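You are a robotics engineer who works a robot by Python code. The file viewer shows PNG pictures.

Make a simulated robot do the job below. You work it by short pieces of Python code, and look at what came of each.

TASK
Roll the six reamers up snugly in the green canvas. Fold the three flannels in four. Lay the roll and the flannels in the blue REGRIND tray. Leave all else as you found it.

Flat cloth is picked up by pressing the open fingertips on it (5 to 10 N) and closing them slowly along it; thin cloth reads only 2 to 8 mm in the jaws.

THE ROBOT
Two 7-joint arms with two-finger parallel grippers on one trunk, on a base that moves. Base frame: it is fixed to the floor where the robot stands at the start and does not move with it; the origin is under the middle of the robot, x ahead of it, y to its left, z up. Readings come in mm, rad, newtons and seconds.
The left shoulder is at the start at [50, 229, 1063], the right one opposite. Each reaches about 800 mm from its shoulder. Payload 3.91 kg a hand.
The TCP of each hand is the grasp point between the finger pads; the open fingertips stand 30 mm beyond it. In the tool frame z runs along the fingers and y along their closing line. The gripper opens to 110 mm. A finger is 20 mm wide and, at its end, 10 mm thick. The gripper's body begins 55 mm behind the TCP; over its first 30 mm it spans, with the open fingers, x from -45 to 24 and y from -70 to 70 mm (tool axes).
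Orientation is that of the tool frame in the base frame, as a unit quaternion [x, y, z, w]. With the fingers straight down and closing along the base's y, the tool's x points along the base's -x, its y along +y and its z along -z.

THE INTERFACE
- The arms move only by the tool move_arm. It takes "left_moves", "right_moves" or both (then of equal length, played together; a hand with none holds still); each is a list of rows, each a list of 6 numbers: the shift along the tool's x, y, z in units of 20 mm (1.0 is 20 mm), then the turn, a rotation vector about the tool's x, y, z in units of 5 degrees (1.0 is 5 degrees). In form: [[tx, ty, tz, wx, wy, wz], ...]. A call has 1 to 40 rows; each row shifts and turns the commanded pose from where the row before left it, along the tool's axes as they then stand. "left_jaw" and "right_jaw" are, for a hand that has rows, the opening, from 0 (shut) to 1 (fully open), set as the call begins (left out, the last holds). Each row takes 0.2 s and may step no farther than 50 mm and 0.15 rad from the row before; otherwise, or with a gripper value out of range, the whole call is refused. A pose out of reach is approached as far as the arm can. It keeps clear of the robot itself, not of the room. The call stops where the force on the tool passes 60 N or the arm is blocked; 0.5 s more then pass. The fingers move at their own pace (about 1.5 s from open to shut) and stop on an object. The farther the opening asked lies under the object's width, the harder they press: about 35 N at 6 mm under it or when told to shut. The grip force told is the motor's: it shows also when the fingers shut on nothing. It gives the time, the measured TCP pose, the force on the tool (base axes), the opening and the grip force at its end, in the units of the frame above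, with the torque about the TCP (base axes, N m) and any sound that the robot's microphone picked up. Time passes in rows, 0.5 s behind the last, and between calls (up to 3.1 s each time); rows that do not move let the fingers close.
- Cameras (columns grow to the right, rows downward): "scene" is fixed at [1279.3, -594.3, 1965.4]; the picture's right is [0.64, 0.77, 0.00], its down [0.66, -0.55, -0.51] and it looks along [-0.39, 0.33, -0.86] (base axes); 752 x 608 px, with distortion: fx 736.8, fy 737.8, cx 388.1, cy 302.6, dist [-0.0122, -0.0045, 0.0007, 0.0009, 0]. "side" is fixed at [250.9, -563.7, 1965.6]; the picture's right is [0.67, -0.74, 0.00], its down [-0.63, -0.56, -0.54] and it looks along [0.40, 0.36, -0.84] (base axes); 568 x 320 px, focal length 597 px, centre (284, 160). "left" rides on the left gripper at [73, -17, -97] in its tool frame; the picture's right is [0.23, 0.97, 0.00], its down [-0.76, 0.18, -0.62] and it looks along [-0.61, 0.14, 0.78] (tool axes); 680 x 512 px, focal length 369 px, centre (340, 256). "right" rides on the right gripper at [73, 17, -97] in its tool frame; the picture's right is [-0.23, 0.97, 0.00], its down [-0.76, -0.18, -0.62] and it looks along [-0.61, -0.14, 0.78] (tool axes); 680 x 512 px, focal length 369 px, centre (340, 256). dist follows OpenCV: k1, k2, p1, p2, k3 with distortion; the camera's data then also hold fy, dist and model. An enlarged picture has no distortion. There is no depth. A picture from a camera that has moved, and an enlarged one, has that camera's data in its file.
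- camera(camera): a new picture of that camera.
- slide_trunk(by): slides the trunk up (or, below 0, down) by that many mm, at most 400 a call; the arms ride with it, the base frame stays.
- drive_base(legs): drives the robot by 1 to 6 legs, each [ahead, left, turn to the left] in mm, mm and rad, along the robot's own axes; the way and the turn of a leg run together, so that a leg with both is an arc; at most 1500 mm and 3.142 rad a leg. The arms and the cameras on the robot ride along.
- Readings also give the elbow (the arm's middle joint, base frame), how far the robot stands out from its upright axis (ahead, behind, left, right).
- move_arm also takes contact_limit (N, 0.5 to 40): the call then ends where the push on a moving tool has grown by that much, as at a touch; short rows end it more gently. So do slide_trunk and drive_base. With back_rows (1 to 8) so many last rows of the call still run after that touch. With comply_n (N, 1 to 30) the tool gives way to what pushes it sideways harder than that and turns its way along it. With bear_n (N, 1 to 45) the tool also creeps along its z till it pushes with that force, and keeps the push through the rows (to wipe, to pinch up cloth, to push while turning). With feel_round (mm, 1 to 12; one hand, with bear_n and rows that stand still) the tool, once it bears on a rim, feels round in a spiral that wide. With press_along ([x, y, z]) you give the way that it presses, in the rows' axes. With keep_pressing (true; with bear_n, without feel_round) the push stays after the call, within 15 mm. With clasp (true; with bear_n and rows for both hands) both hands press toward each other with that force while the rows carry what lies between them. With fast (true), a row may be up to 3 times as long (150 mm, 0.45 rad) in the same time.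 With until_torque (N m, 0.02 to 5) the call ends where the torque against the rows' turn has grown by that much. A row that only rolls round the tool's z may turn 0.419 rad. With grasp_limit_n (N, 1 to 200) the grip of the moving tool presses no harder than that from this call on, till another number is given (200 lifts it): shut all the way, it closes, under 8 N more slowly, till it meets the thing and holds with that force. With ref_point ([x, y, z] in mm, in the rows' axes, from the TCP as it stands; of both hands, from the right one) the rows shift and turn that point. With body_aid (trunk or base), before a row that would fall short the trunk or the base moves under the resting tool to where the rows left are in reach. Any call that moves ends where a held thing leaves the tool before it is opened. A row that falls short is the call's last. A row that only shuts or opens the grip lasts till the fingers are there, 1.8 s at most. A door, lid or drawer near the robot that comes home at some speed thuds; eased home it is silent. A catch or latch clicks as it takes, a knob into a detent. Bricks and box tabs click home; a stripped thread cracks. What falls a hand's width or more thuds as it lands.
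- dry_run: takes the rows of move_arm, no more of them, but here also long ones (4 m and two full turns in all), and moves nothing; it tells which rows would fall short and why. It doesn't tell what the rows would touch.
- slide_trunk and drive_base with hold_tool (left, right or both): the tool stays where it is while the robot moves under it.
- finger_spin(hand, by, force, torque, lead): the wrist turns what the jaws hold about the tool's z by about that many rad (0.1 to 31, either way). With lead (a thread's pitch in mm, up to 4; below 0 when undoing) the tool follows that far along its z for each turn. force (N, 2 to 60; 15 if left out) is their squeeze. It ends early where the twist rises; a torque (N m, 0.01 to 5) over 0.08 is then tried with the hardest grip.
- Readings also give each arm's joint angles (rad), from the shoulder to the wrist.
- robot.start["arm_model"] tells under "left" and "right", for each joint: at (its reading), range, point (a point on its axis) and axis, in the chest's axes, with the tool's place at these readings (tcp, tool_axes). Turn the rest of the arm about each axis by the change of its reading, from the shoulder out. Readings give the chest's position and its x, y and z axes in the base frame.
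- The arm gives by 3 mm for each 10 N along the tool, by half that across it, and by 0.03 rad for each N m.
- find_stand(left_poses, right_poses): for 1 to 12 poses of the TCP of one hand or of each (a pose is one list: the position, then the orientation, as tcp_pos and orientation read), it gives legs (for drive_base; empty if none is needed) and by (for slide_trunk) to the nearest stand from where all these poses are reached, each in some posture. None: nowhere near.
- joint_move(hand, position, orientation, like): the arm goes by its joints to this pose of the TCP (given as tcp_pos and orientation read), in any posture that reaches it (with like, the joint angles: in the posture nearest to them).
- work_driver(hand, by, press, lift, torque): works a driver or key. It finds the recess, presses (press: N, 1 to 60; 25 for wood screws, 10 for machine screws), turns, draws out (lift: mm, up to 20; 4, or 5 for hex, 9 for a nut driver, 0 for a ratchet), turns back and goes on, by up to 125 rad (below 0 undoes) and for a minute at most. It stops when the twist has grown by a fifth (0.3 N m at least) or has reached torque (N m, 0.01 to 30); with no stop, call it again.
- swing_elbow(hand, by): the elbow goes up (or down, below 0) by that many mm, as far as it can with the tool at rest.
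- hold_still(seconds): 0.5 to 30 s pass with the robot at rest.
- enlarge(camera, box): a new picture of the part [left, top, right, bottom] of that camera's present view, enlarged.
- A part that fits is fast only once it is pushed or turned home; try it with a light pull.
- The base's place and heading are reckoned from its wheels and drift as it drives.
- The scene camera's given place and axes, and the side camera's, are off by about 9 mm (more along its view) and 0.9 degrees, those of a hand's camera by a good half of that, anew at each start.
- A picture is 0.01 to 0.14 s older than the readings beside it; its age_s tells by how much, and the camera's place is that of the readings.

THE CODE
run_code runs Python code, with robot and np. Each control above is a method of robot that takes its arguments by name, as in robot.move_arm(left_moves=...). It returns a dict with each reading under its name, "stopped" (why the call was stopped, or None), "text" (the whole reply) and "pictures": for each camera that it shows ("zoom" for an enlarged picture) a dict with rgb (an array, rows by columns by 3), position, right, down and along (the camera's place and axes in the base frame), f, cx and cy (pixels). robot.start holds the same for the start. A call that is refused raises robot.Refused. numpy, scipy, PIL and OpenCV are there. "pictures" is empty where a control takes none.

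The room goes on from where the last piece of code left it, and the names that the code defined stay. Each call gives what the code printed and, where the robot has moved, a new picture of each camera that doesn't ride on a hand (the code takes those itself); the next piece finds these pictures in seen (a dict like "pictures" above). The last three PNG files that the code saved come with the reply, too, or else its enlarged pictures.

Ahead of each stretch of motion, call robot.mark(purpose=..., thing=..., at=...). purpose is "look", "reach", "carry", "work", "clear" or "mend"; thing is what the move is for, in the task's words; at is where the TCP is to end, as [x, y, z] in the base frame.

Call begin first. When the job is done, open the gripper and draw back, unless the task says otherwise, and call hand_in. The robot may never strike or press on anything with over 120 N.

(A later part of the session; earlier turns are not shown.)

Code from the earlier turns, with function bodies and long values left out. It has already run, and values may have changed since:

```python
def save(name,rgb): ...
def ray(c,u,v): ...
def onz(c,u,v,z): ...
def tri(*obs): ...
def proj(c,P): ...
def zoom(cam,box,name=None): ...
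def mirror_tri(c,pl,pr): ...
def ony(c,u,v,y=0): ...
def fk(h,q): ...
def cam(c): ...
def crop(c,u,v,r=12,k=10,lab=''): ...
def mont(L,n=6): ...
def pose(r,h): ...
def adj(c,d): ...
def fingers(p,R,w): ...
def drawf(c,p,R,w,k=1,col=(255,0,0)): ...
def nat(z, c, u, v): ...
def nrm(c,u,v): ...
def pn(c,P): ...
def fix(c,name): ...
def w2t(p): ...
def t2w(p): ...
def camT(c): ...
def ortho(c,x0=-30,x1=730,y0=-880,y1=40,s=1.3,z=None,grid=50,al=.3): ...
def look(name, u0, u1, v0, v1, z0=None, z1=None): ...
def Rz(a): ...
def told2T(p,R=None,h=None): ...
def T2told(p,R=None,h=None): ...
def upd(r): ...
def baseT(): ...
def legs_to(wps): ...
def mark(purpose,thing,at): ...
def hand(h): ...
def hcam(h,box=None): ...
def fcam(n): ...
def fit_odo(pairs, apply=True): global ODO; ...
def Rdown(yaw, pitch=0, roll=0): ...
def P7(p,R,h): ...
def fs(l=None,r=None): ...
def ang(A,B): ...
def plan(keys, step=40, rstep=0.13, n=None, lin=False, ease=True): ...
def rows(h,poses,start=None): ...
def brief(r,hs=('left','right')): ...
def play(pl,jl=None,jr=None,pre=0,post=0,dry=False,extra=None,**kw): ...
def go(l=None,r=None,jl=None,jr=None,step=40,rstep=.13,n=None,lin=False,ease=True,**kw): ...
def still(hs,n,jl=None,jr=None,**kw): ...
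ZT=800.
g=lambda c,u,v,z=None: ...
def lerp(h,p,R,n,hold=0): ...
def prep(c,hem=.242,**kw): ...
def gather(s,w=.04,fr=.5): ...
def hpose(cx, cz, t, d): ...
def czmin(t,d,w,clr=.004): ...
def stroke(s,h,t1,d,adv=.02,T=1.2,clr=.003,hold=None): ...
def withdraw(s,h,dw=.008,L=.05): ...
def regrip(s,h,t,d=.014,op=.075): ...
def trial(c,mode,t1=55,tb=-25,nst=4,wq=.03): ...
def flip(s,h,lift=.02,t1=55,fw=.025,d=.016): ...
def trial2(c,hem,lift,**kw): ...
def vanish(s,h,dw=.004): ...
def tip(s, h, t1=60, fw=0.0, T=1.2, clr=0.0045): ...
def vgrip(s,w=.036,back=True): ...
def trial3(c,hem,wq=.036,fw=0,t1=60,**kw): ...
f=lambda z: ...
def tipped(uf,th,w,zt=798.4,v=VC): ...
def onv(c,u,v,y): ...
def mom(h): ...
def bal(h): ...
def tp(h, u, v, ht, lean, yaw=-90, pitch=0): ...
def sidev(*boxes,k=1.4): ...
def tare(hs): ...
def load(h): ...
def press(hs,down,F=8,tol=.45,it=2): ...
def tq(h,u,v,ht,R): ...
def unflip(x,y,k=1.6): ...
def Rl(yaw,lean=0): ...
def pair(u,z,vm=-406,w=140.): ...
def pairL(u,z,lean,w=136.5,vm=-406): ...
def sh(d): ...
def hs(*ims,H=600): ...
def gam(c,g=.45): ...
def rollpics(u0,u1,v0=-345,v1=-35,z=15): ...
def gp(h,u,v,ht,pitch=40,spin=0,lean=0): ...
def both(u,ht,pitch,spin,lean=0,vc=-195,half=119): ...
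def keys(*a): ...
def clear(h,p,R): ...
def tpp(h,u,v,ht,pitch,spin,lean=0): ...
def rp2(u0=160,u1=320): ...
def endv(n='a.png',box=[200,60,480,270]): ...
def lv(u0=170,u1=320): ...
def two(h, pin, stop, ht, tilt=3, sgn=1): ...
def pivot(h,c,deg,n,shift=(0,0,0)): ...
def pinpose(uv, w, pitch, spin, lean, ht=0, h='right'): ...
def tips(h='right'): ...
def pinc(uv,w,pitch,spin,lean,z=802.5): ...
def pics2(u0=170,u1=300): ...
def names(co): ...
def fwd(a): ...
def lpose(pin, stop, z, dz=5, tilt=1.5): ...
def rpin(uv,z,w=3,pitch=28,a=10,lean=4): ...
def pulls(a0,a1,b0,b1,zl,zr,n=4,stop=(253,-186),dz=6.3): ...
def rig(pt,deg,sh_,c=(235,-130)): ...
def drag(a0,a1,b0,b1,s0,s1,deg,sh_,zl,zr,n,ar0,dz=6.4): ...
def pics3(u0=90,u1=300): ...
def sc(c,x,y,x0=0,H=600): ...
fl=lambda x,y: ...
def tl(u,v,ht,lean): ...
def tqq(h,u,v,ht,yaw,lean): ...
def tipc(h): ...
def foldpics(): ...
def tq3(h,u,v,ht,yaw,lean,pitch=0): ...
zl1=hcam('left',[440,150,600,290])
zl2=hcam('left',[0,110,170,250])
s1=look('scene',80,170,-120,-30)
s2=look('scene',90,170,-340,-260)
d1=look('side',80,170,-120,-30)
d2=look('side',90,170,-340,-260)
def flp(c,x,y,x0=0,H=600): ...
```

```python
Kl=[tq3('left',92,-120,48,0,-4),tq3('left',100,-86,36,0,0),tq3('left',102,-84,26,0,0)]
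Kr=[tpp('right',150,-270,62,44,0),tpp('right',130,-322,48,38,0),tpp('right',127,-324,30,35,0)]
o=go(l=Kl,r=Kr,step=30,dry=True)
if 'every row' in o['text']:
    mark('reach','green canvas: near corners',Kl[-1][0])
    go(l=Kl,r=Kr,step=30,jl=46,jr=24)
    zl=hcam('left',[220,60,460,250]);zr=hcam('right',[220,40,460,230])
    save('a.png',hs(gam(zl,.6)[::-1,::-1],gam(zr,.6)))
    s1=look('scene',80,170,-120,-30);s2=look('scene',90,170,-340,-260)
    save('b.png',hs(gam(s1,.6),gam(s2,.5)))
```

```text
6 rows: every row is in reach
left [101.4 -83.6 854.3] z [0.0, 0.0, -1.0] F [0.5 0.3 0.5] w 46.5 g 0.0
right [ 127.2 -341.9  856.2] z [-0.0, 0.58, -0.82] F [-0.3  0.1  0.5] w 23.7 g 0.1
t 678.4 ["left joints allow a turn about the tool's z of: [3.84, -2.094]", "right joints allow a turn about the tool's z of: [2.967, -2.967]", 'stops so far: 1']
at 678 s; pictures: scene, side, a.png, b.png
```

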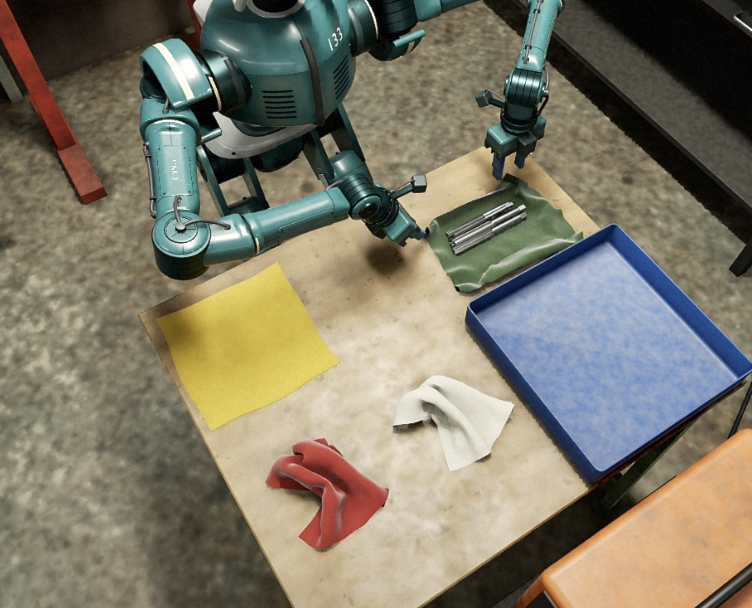

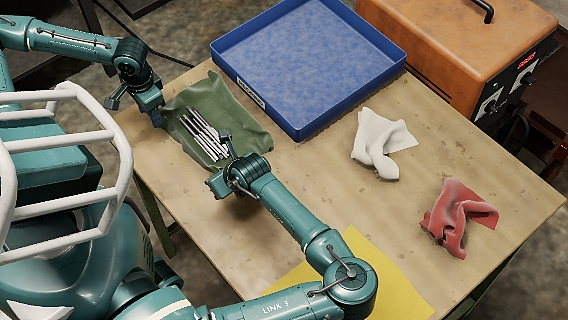

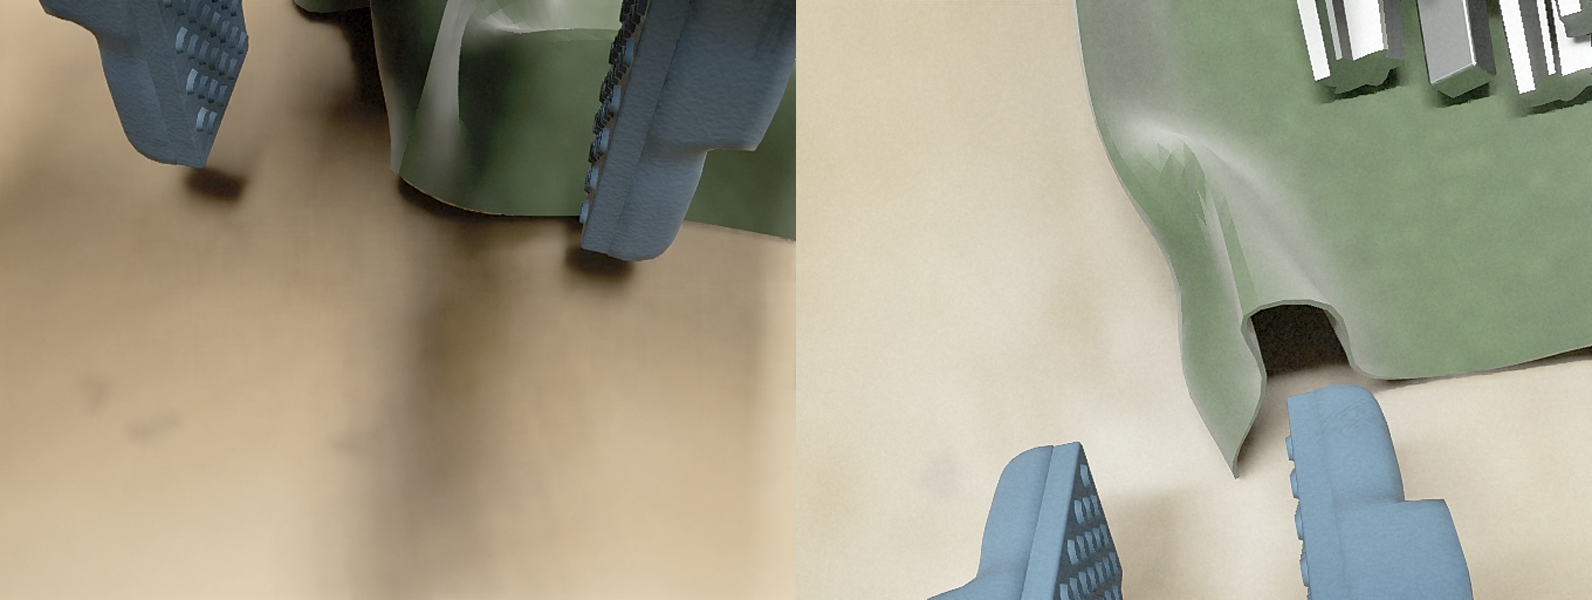

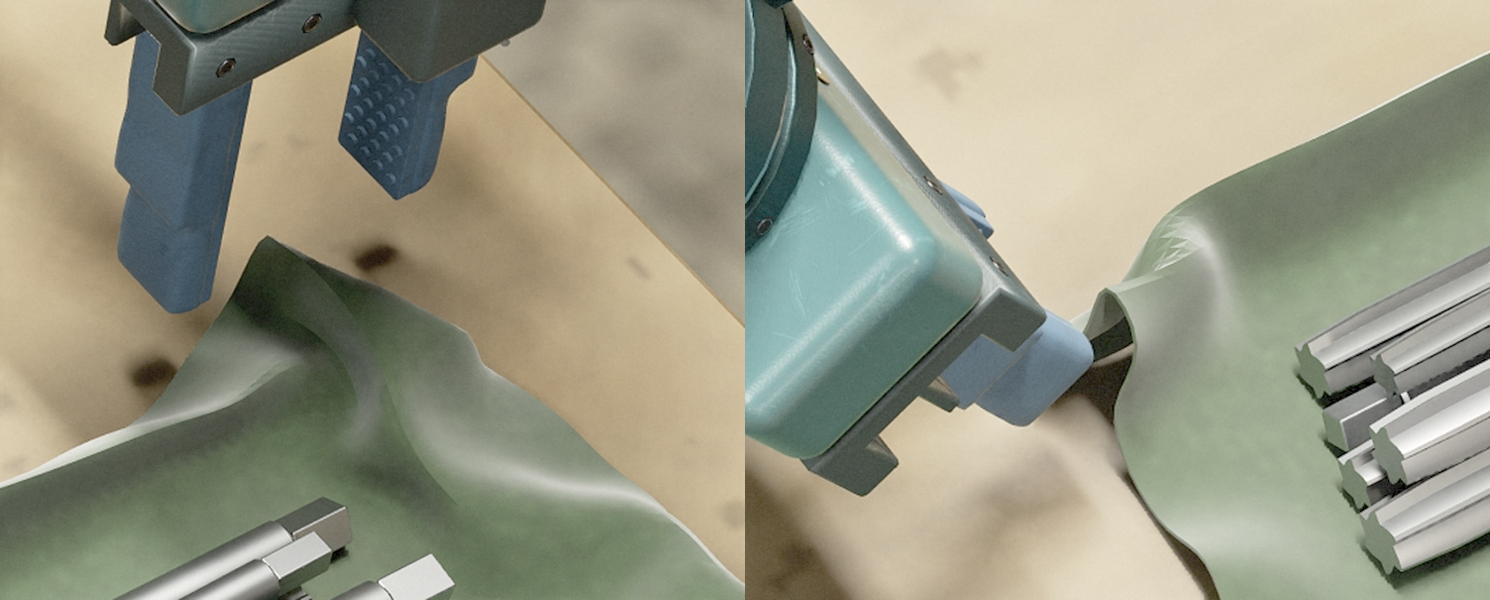

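```python
print('L tip',tri(flp(zl,400,177),sc(s1,267,236),flp(zl1,474,319)))
print('R tip',tri(sc(zr,1236,477,796),flp(zl2,1500,458,796)),onz(*sc(zr,1236,477,796),ZT+3))
print('R arch top',tri(sc(zr,1285,302,796),sc(s2,1108,290,745)))
print('R front foot',tri(sc(zr,1365,377,796),sc(s2,1120,440,745)))
print('R side mid',tri(sc(zr,1265,380,796),flp(zl2,1535,385,796)))
tips('right');tips('left')
```

```text
L tip (array([ 99. , -84.2, 819.7]), [0.6, 1.8, 1.8])
R tip (array([ 127.9, -320.3,  800.7]), [0.2, 0.2]) [ 128.2 -320.4  803. ]
R arch top (array([ 139.8, -307.9,  840.1]), [1.1, 1.1])
R front foot (array([ 148.8, -310.3,  804.9]), [0.1, 0.1])
R side mid (array([ 131.6, -313. ,  814.8]), [4.8, 4.8])
1 -10 [ 138.9 -332.7  825.9] [ 148.9 -332.7  825.9]
1 10 [ 138.9 -316.4  837.4] [ 148.9 -316.3  837.4]
-1 -10 [ 115.2 -332.8  825.9] [ 105.2 -332.9  826. ]
-1 10 [ 115.2 -316.5  837.5] [ 105.2 -316.5  837.5]
1 -10 [111.4 -60.4 824.3] [111.4 -50.4 824.3]
1 10 [ 91.4 -60.4 824.3] [ 91.4 -50.4 824.3]
-1 -10 [ 111.6 -106.8  824.3] [ 111.7 -116.8  824.3]
-1 10 [  91.6 -106.9  824.3] [  91.7 -116.9  824.3]
at 678 s; pictures: none, as the robot has not moved
```

```python
Kl=[tq3('left',101,-84,19,0,0),tq3('left',101.5,-84,13,0,0),tq3('left',102,-84,10,0,0)]
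Kr=[tpp('right',127.5,-330,13,25,0),tpp('right',127.5,-323,5,19,0),tpp('right',127.5,-311.5,3.6,18,0)]
go(l=Kl,r=Kr,step=12,jl=32,jr=18,post=1)
zl=hcam('left',[220,60,460,250]);zr=hcam('right',[220,40,460,230])
save('a.png',hs(gam(zl,.6)[::-1,::-1],gam(zr,.6)))
mark('work','green canvas: pinch the near corners',hand('left')[0])
r=still(['left','right'],4,jl=0,jr=0)
zl=hcam('left',[220,60,460,250]);zr=hcam('right',[220,40,460,230])
save('b.png',hs(gam(zl,.6)[::-1,::-1],gam(zr,.6)))
```

```text
left [102.7 -84.2 838.5] z [-0.0, 0.01, -1.0] F [0.5 0.1 0.5] w 32.4 g 0.1
right [ 127.6 -320.6  834.7] z [0.0, 0.31, -0.95] F [-0.5 -0.2  0.3] w 17.7 g 0.0
t 679.6 ["left joints allow a turn about the tool's z of: [3.84, -2.094]", "right joints allow a turn about the tool's z of: [2.967, -2.967]", 'stops so far: 1']
left [102.7 -84.1 838.5] z [-0.0, 0.01, -1.0] F [0.5 0.2 0.5] w 1.8 g 35.5
right [ 127.5 -320.5  834.7] z [0.0, 0.31, -0.95] F [-0.6 -0.3  0.5] w 1.5 g 35.4
t 681.2 ["left joints allow a turn about the tool's z of: [3.84, -2.094]", "right joints allow a turn about the tool's z of: [2.967, -2.967]", 'stops so far: 1']
at 682 s; pictures: scene, side, a.png, b.png
```

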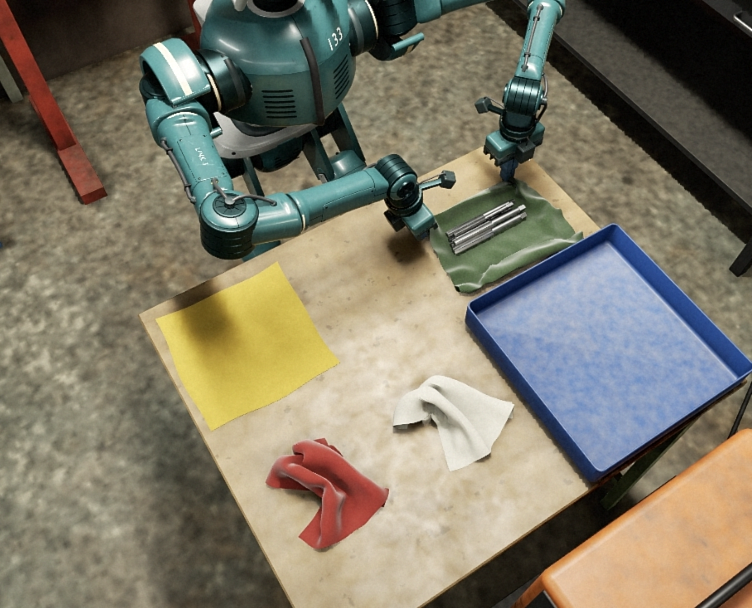

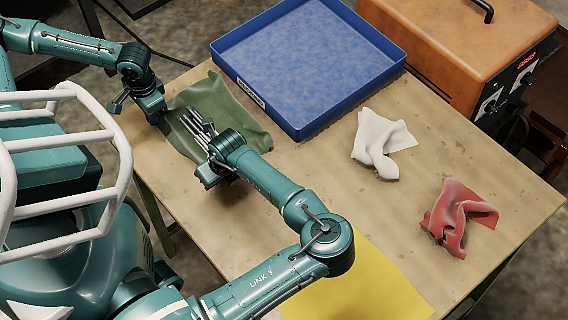

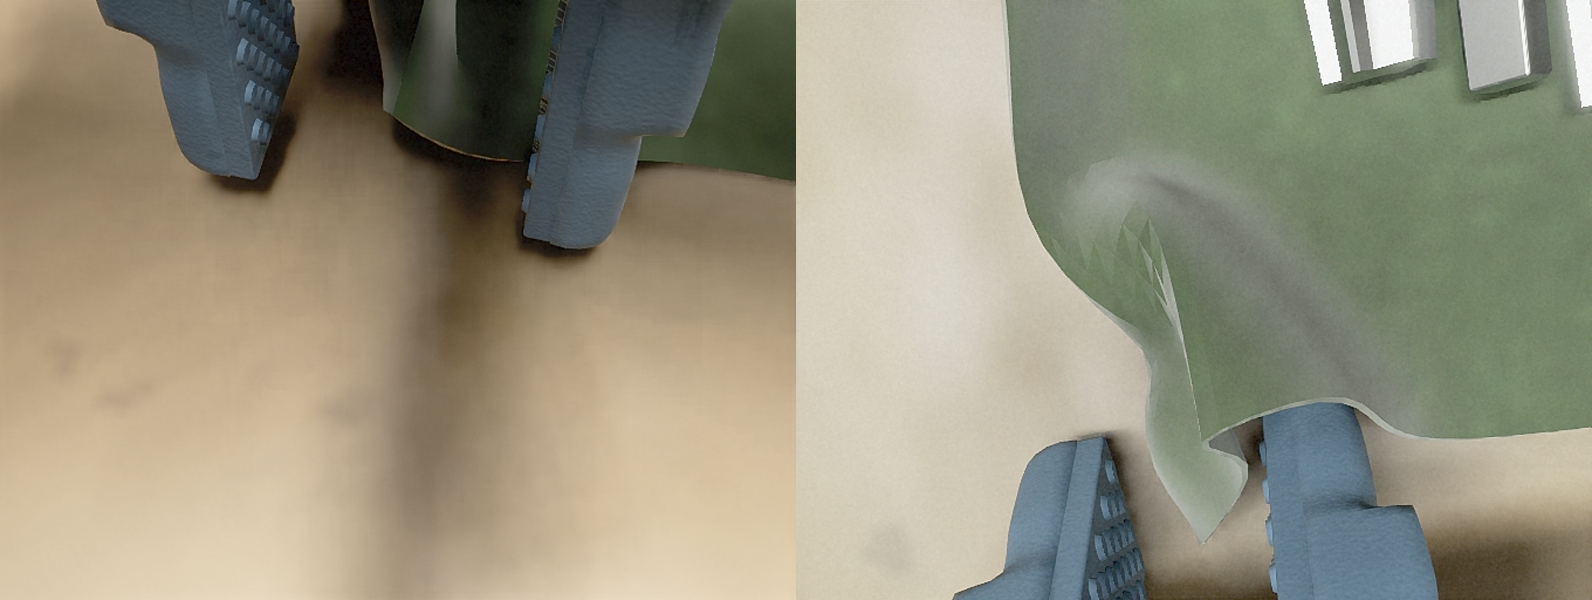

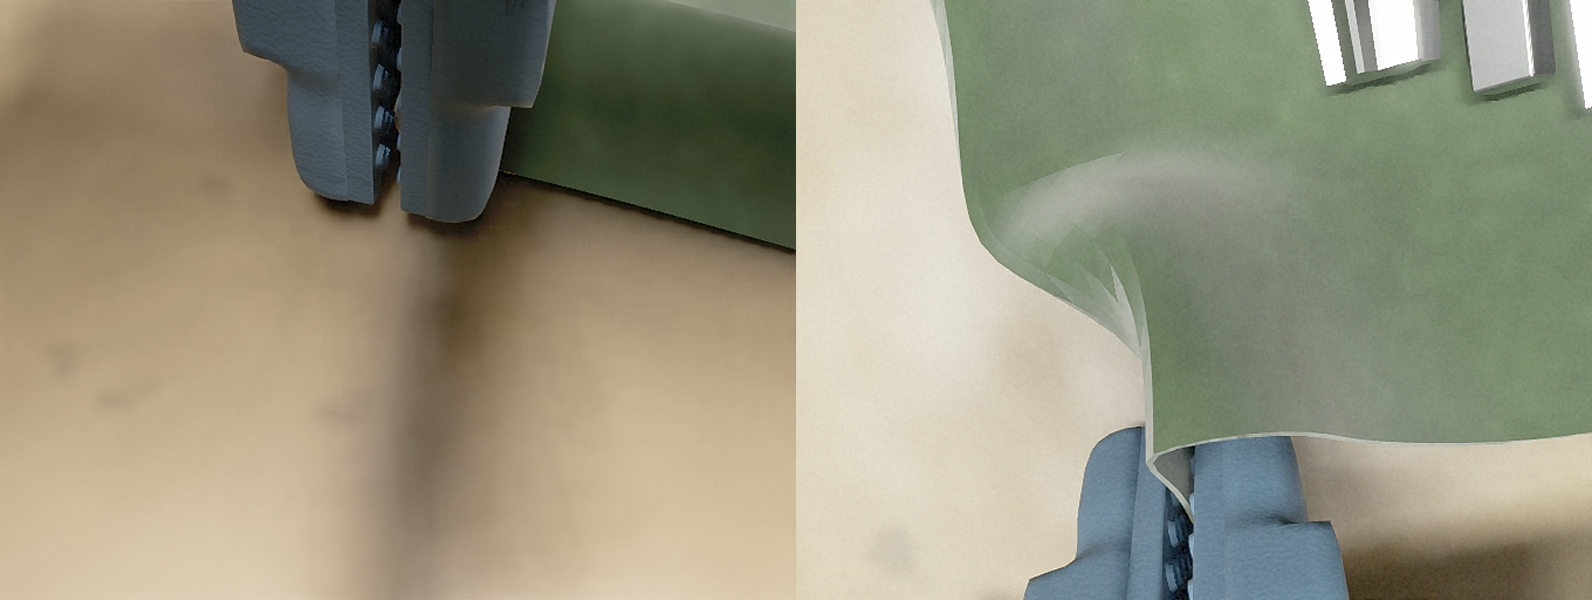

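```python
Kl=[tq3('left',100,-76,28,0,3),tq3('left',122,-66,54,0,14)]
Kr=[tpp('right',118,-313,22,19,0,5),tpp('right',124,-312,50,22,0,20)]
mark('work','green canvas: fold the near flap over the reamers',tq3('left',208,-62,20,0,30)[0])
go(l=Kl,r=Kr,step=14,rstep=.1);foldpics();print(tipc('left'),tipc('right'))
```

```text
left [129.  -67.4 882.2] z [-0.24, -0.01, -0.97] F [ 0.6 -6.1 -0.3] w 1.8 g 35.1
right [ 133.2 -321.4  879.5] z [-0.32, 0.38, -0.87] F [-0.5  5.2 -0.6] w 1.5 g 34.7
t 683.0 ["left joints allow a turn about the tool's z of: [3.665, -2.269]", "right joints allow a turn about the tool's z of: [4.014, -2.793]", 'stops so far: 1']
[121.7 -67.8  54.5] [ 123.6 -310.1   50.9]
at 683 s; pictures: scene, side, a.png, b.png
```

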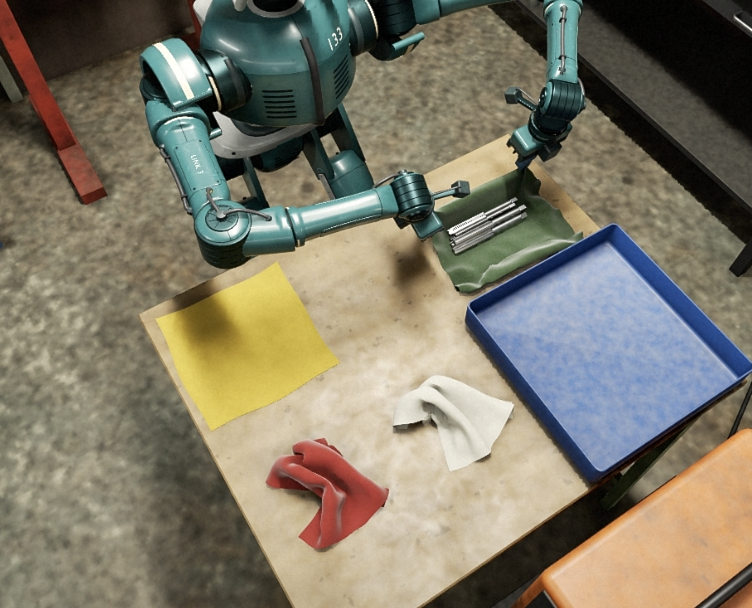

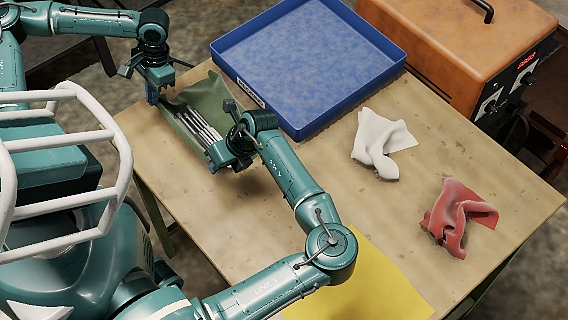

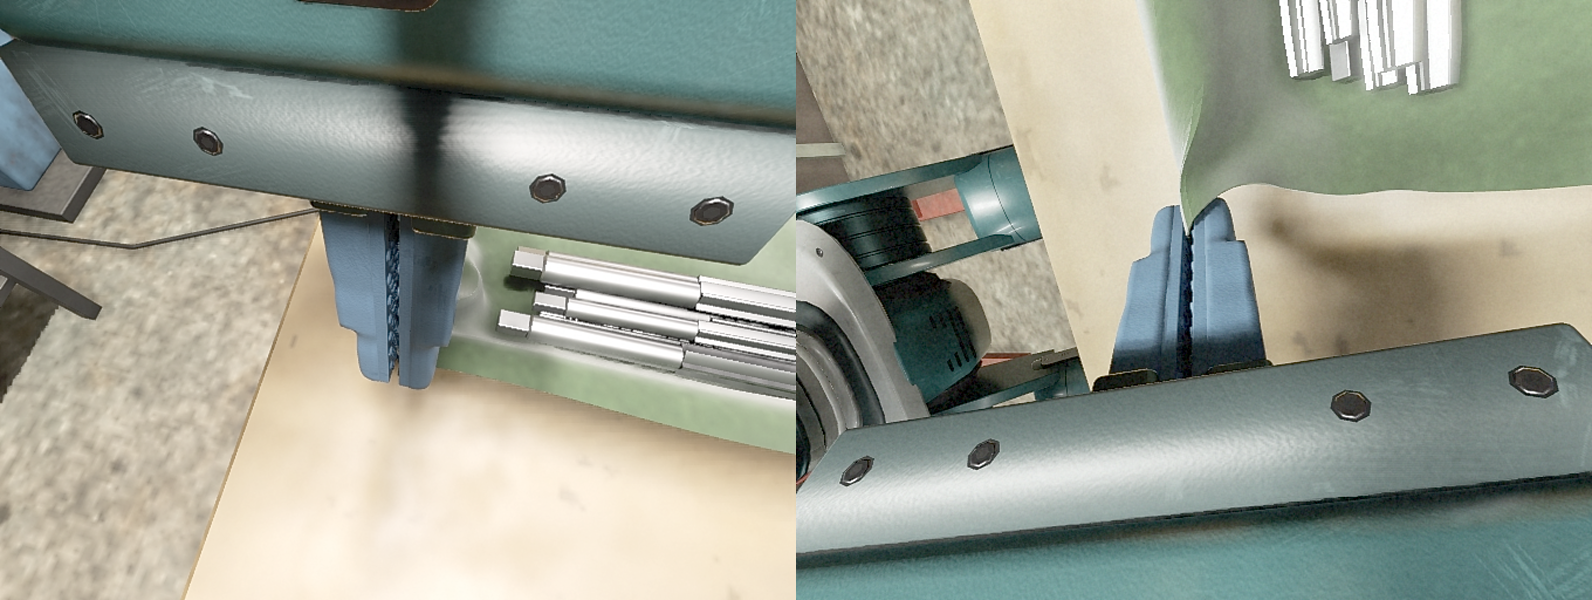

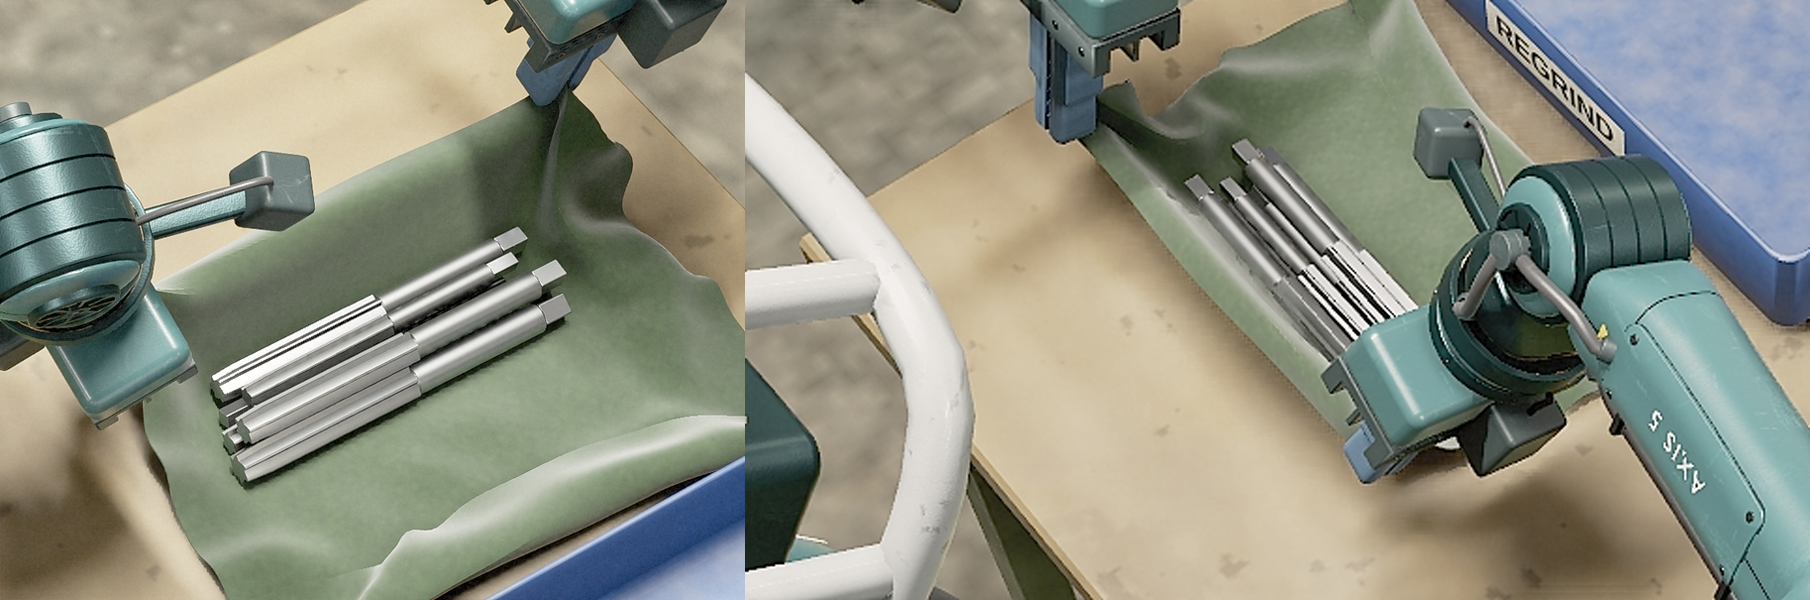

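```python
Kl=[tq3('left',u_,-69,h_,0,l_) for u_,h_,l_ in((148,56,25),(178,51,36),(198,39,42),(208,25,45))]
Kr=[tpp('right',u_,-308.5,h_,24,0,l_) for u_,h_,l_ in((150,54,23),(180,50,24),(200,39,24),(210,25,24))]
o=go(l=Kl,r=Kr,step=13,rstep=.1,dry=True)
if 'every row' in o['text']:
    go(l=Kl,r=Kr,step=13,rstep=.1);foldpics();print(tipc('left'),tipc('right'))
```

```text
10 rows: every row is in reach
left [228.6 -67.7 845.6] z [-0.71, -0.0, -0.71] F [-0.3 -2.8  1.2] w 1.8 g 34.6
right [ 221.  -322.1  852. ] z [-0.37, 0.4, -0.84] F [-0.9  2.5  0.5] w 1.5 g 35.1
t 685.5 ["left joints allow a turn about the tool's z of: [3.142, -2.793]", "right joints allow a turn about the tool's z of: [4.014, -2.443]", 'stops so far: 1']
[207.5 -67.8  25.7] [ 209.9 -310.    24.4]
at 686 s; pictures: scene, side, a.png, b.png
```

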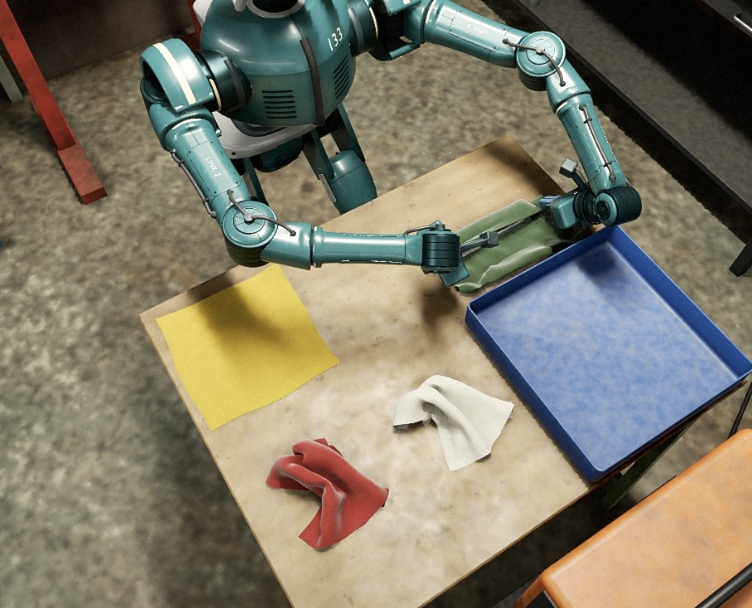

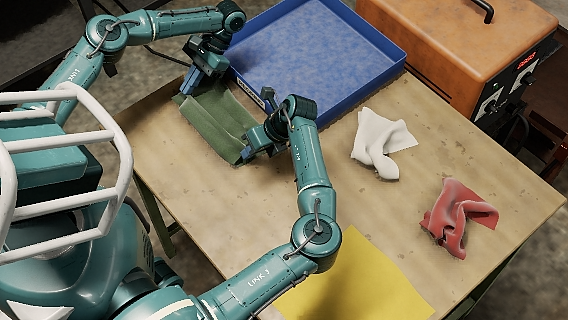

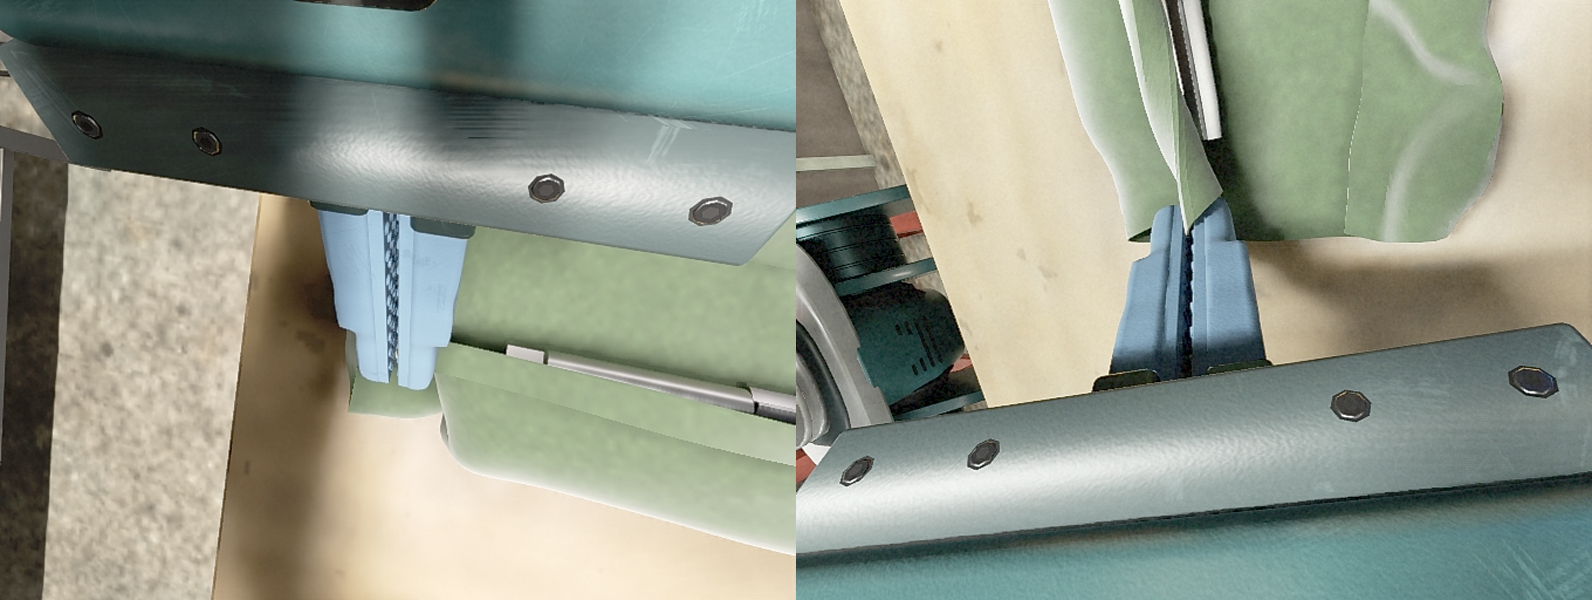

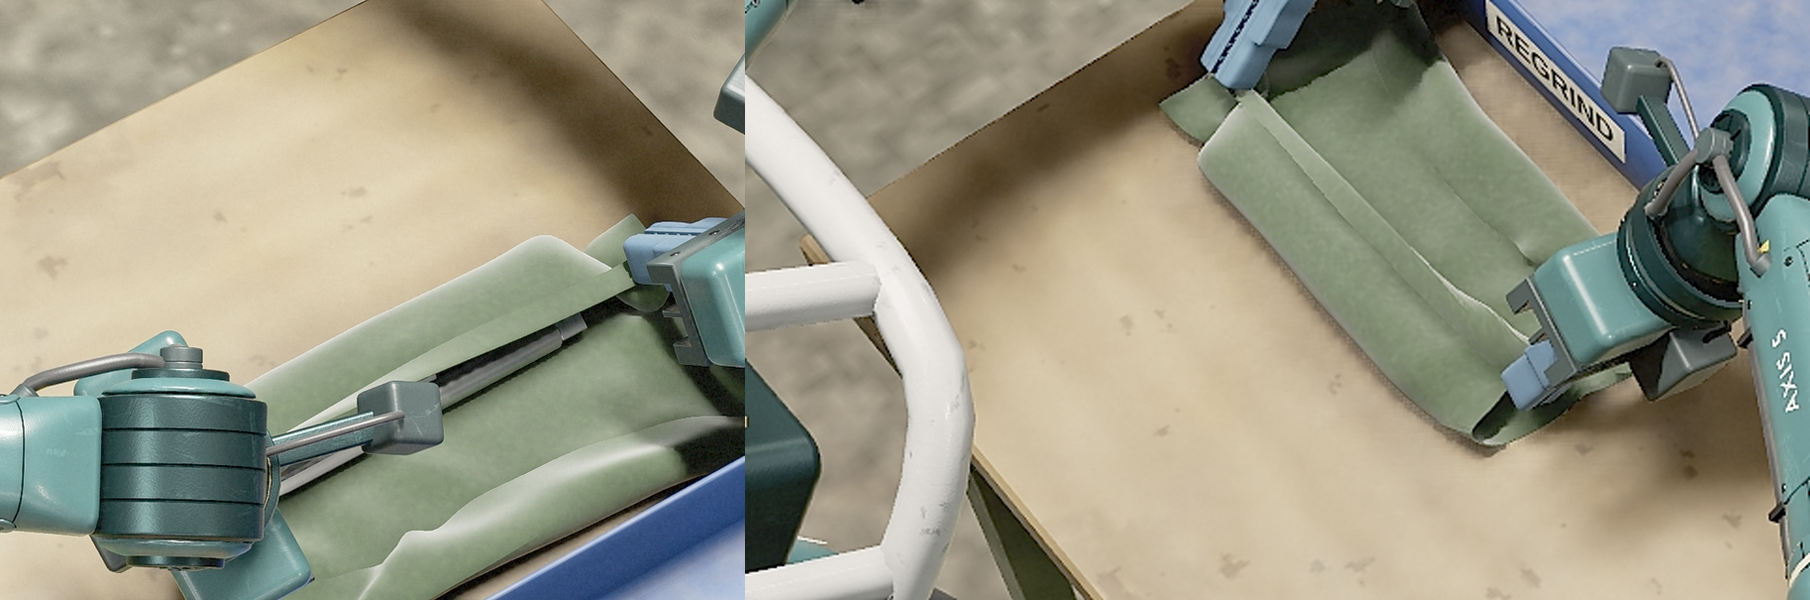

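```python
a=tipc('left');b=tipc('right')
play({'left':[tq3('left',a[0]+4,a[1]-1.5,a[2]-4,0,45)],'right':[tpp('right',b[0]+4,b[1]+1.5,b[2]-4,24,0,24)]})
Kl=[tq3('left',222,-60,38,0,38),tq3('left',245,-58,62,0,12),tq3('left',262,-58,62,0,0)]
Kr=[tpp('right',217,-324,34,24,0,20),tpp('right',238,-322,58,14,0,6),tpp('right',255,-308,58,5,0,0)]
o=go(l=Kl,r=Kr,step=22,rstep=.13,dry=True,pre=2)
if 'every row' in o['text']:
    mark('reach','green canvas: far corners',Kl[-1][0])
    go(l=Kl,r=Kr,step=22,rstep=.13,jl=26,jr=26,pre=2)
    cl=hcam('left');cr=hcam('right');c1=look('scene',130,320,-340,-20);c2=look('side',130,320,-340,-20)
    save('a.png',hs(gam(cl,.6)[::-1,::-1],gam(cr,.6)))
    save('b.png',hs(gam(c1,.6),gam(c2,.6)))
    save('c.png',np.vstack([gam({'rgb':ortho(c,130,320,-345,-15,3.2,ZT+10,10,.12)},.7) for c in(c1,c2)]))
```

```text
left [232.9 -68.9 841.8] z [-0.71, 0.0, -0.7] F [-0.4 -2.4  1.5] w 1.8 g 35.2
right [ 225.5 -321.3  847.8] z [-0.37, 0.41, -0.83] F [-1.   2.1  1. ] w 1.5 g 34.6
t 686.4 ["left joints allow a turn about the tool's z of: [3.142, -2.793]", "right joints allow a turn about the tool's z of: [4.014, -2.443]", 'stops so far: 1']
10 rows: every row is in reach
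left [261.4 -58.5 890.8] z [0.01, 0.0, -1.0] F [0.4 0.2 0.5] w 25.8 g 0.1
right [ 254.9 -311.9  890.1] z [-0.0, 0.09, -1.0] F [-0.5 -0.1  0.2] w 25.5 g 0.0
t 689.7 ["left joints allow a turn about the tool's z of: [3.491, -2.618]", "right joints allow a turn about the tool's z of: [3.491, -2.443]", 'stops so far: 1']
at 690 s; pictures: scene, side, a.png, b.png, c.png
```

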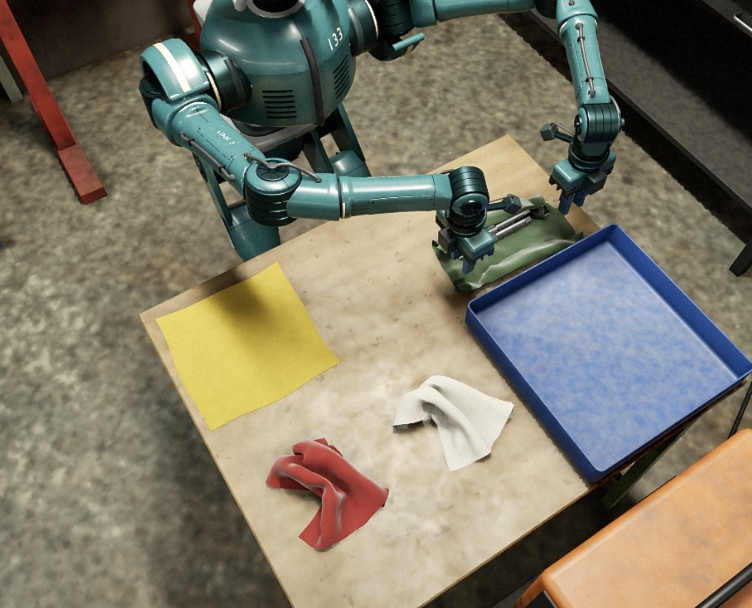

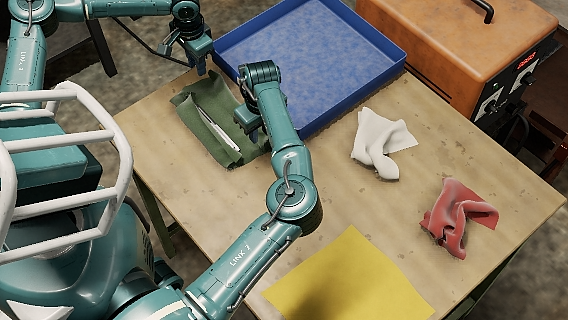

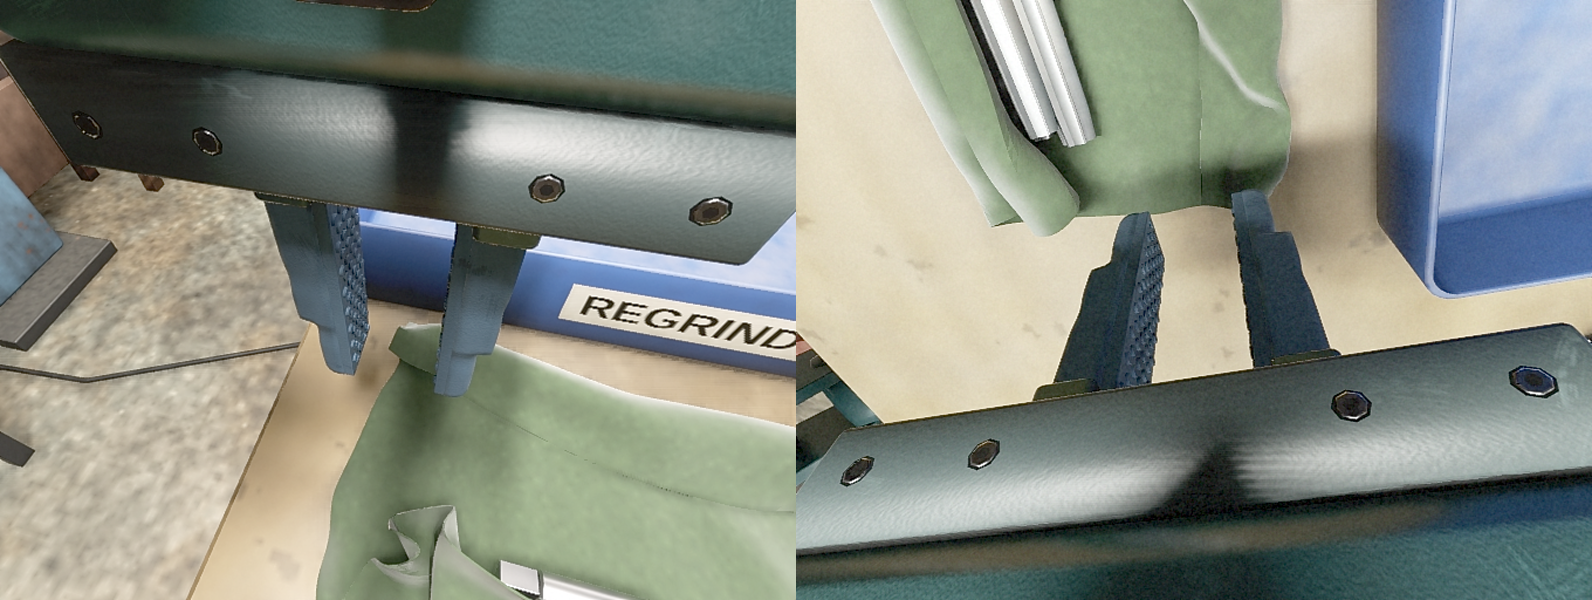

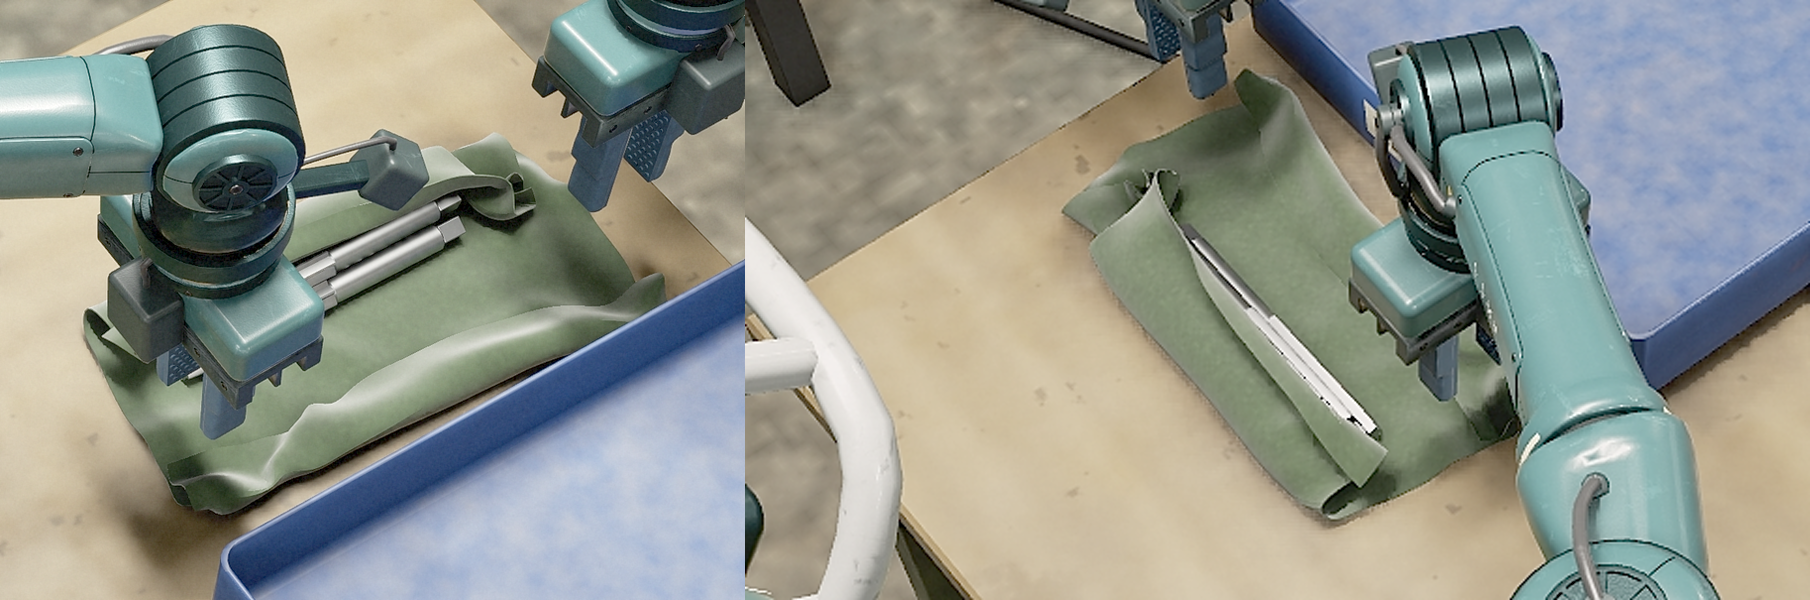

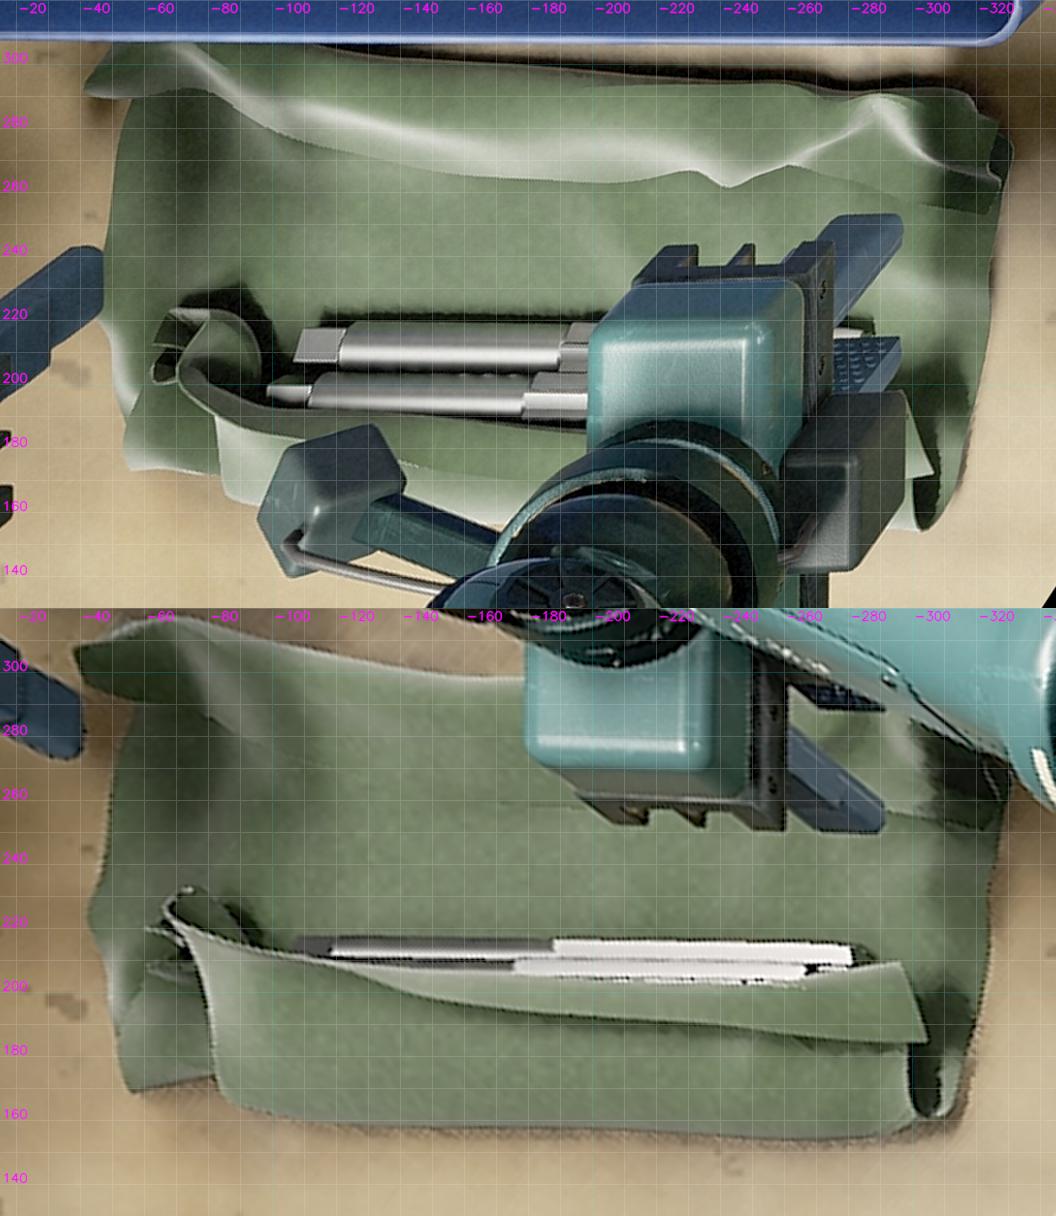

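```python
zr=hcam('right',[60,0,300,220]);d2=look('side',150,230,-320,-200);s1=look('scene',240,330,-110,-20);zl=hcam('left',[250,140,430,290]);d1=look('side',240,330,-110,-20)
save('a.png',hs(gam(zr,.7),gam(d2,.6)))
save('b.png',hs(gam(zl,.6)[::-1,::-1],gam(s1,.6),gam(d1,.6),H=480))
```

```text
at 690 s; pictures: a.png
```

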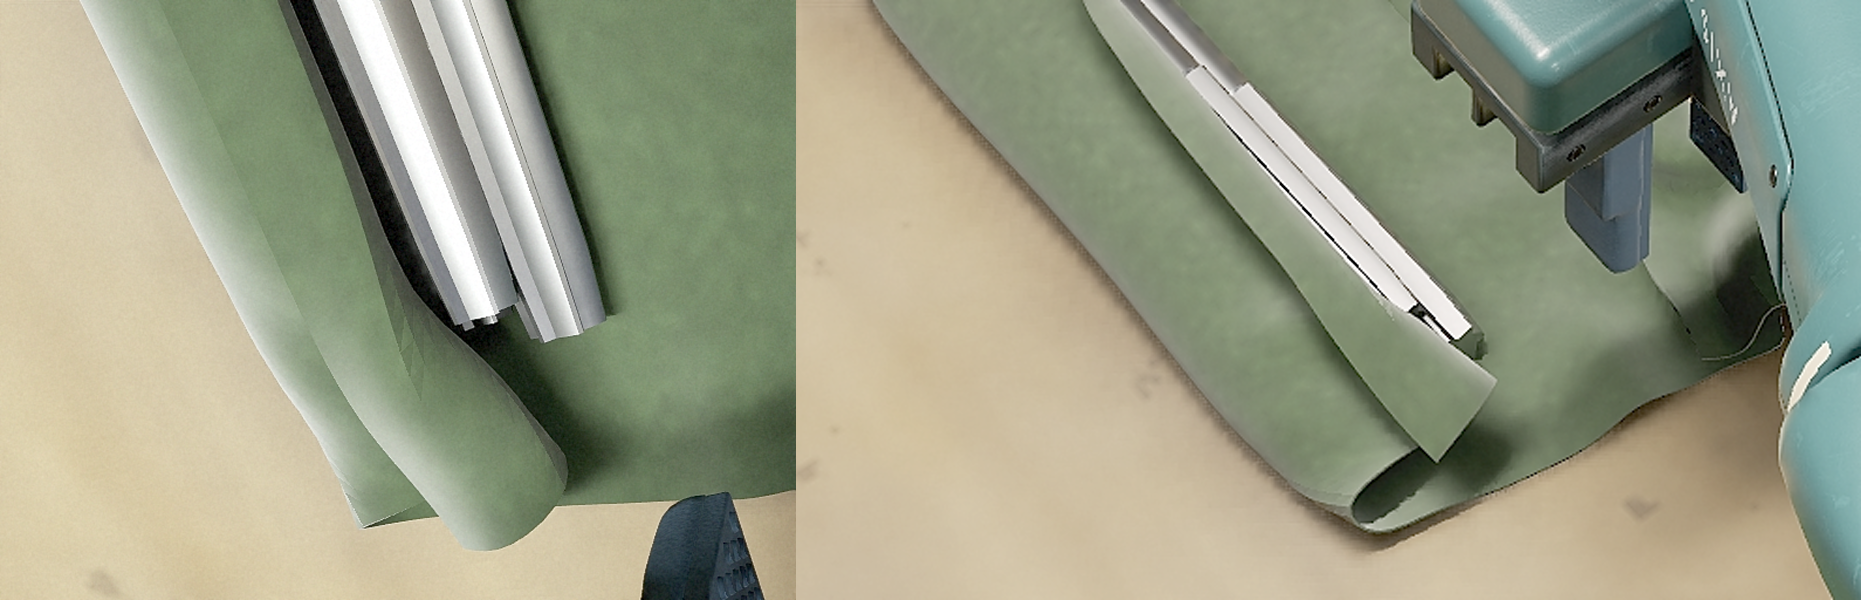

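```python
def curve(c1_,p1,c2_,p2):
    # points of polyline p1 in camera 1 matched to polyline p2 in camera 2
    p2=np.array(p2,float);t=np.linspace(0,len(p2)-1,120);q=np.c_[np.interp(t,range(len(p2)),p2[:,0]),np.interp(t,range(len(p2)),p2[:,1])]
    for x,y in p1:
        best=min((tri((c1_,x,y),(c2_,a_,b_)) for a_,b_ in q),key=lambda o:max(o[1]));print(best)
P_=lambda c,L_,x0=0,H=600:[sc(c,x,y,x0,H)[1:] for x,y in L_]
curve(d2,P_(d2,[(1200,170),(1280,265),(1340,350),(1438,462)],796),zr,P_(zr,[(165,0),(230,170),(290,290),(340,400),(410,485),(470,548)]))
print('fold');curve(d2,P_(d2,[(1290,195),(1380,290),(1450,342),(1497,380)],796),zr,P_(zr,[(290,0),(350,150),(410,290),(490,365),(566,460)]))
print('B end',tri(sc(zr,470,325),sc(d2,1412,312,796)),'front end',tri(sc(zr,570,335),sc(d2,1466,335,796)))
save('b.png',hs(gam(zl,.6)[::-1,::-1],gam(s1,.6),gam(d1,.6),H=440))
```

```text
(array([ 182.5, -225.7,  841.2]), [4.0, 4.0])
(array([ 180.5, -253.4,  838. ]), [0.0, 0.0])
(array([ 177.9, -279.9,  835.2]), [0.1, 0.1])
(array([ 180.4, -312.5,  823.4]), [0.0, 0.0])
fold
(array([ 196.2, -235.3,  832.2]), [0.1, 0.1])
(array([ 196.1, -270.7,  832.1]), [0.0, 0.0])
(array([ 201.9, -289.4,  826. ]), [0.0, 0.0])
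(array([ 204.7, -302.4,  822.3]), [0.5, 0.5])
B end (array([ 199.7, -276.8,  826.5]), [0.5, 0.5]) front end (array([ 210.2, -283.6,  814.1]), [0.1, 0.1])
at 690 s; pictures: b.png
```

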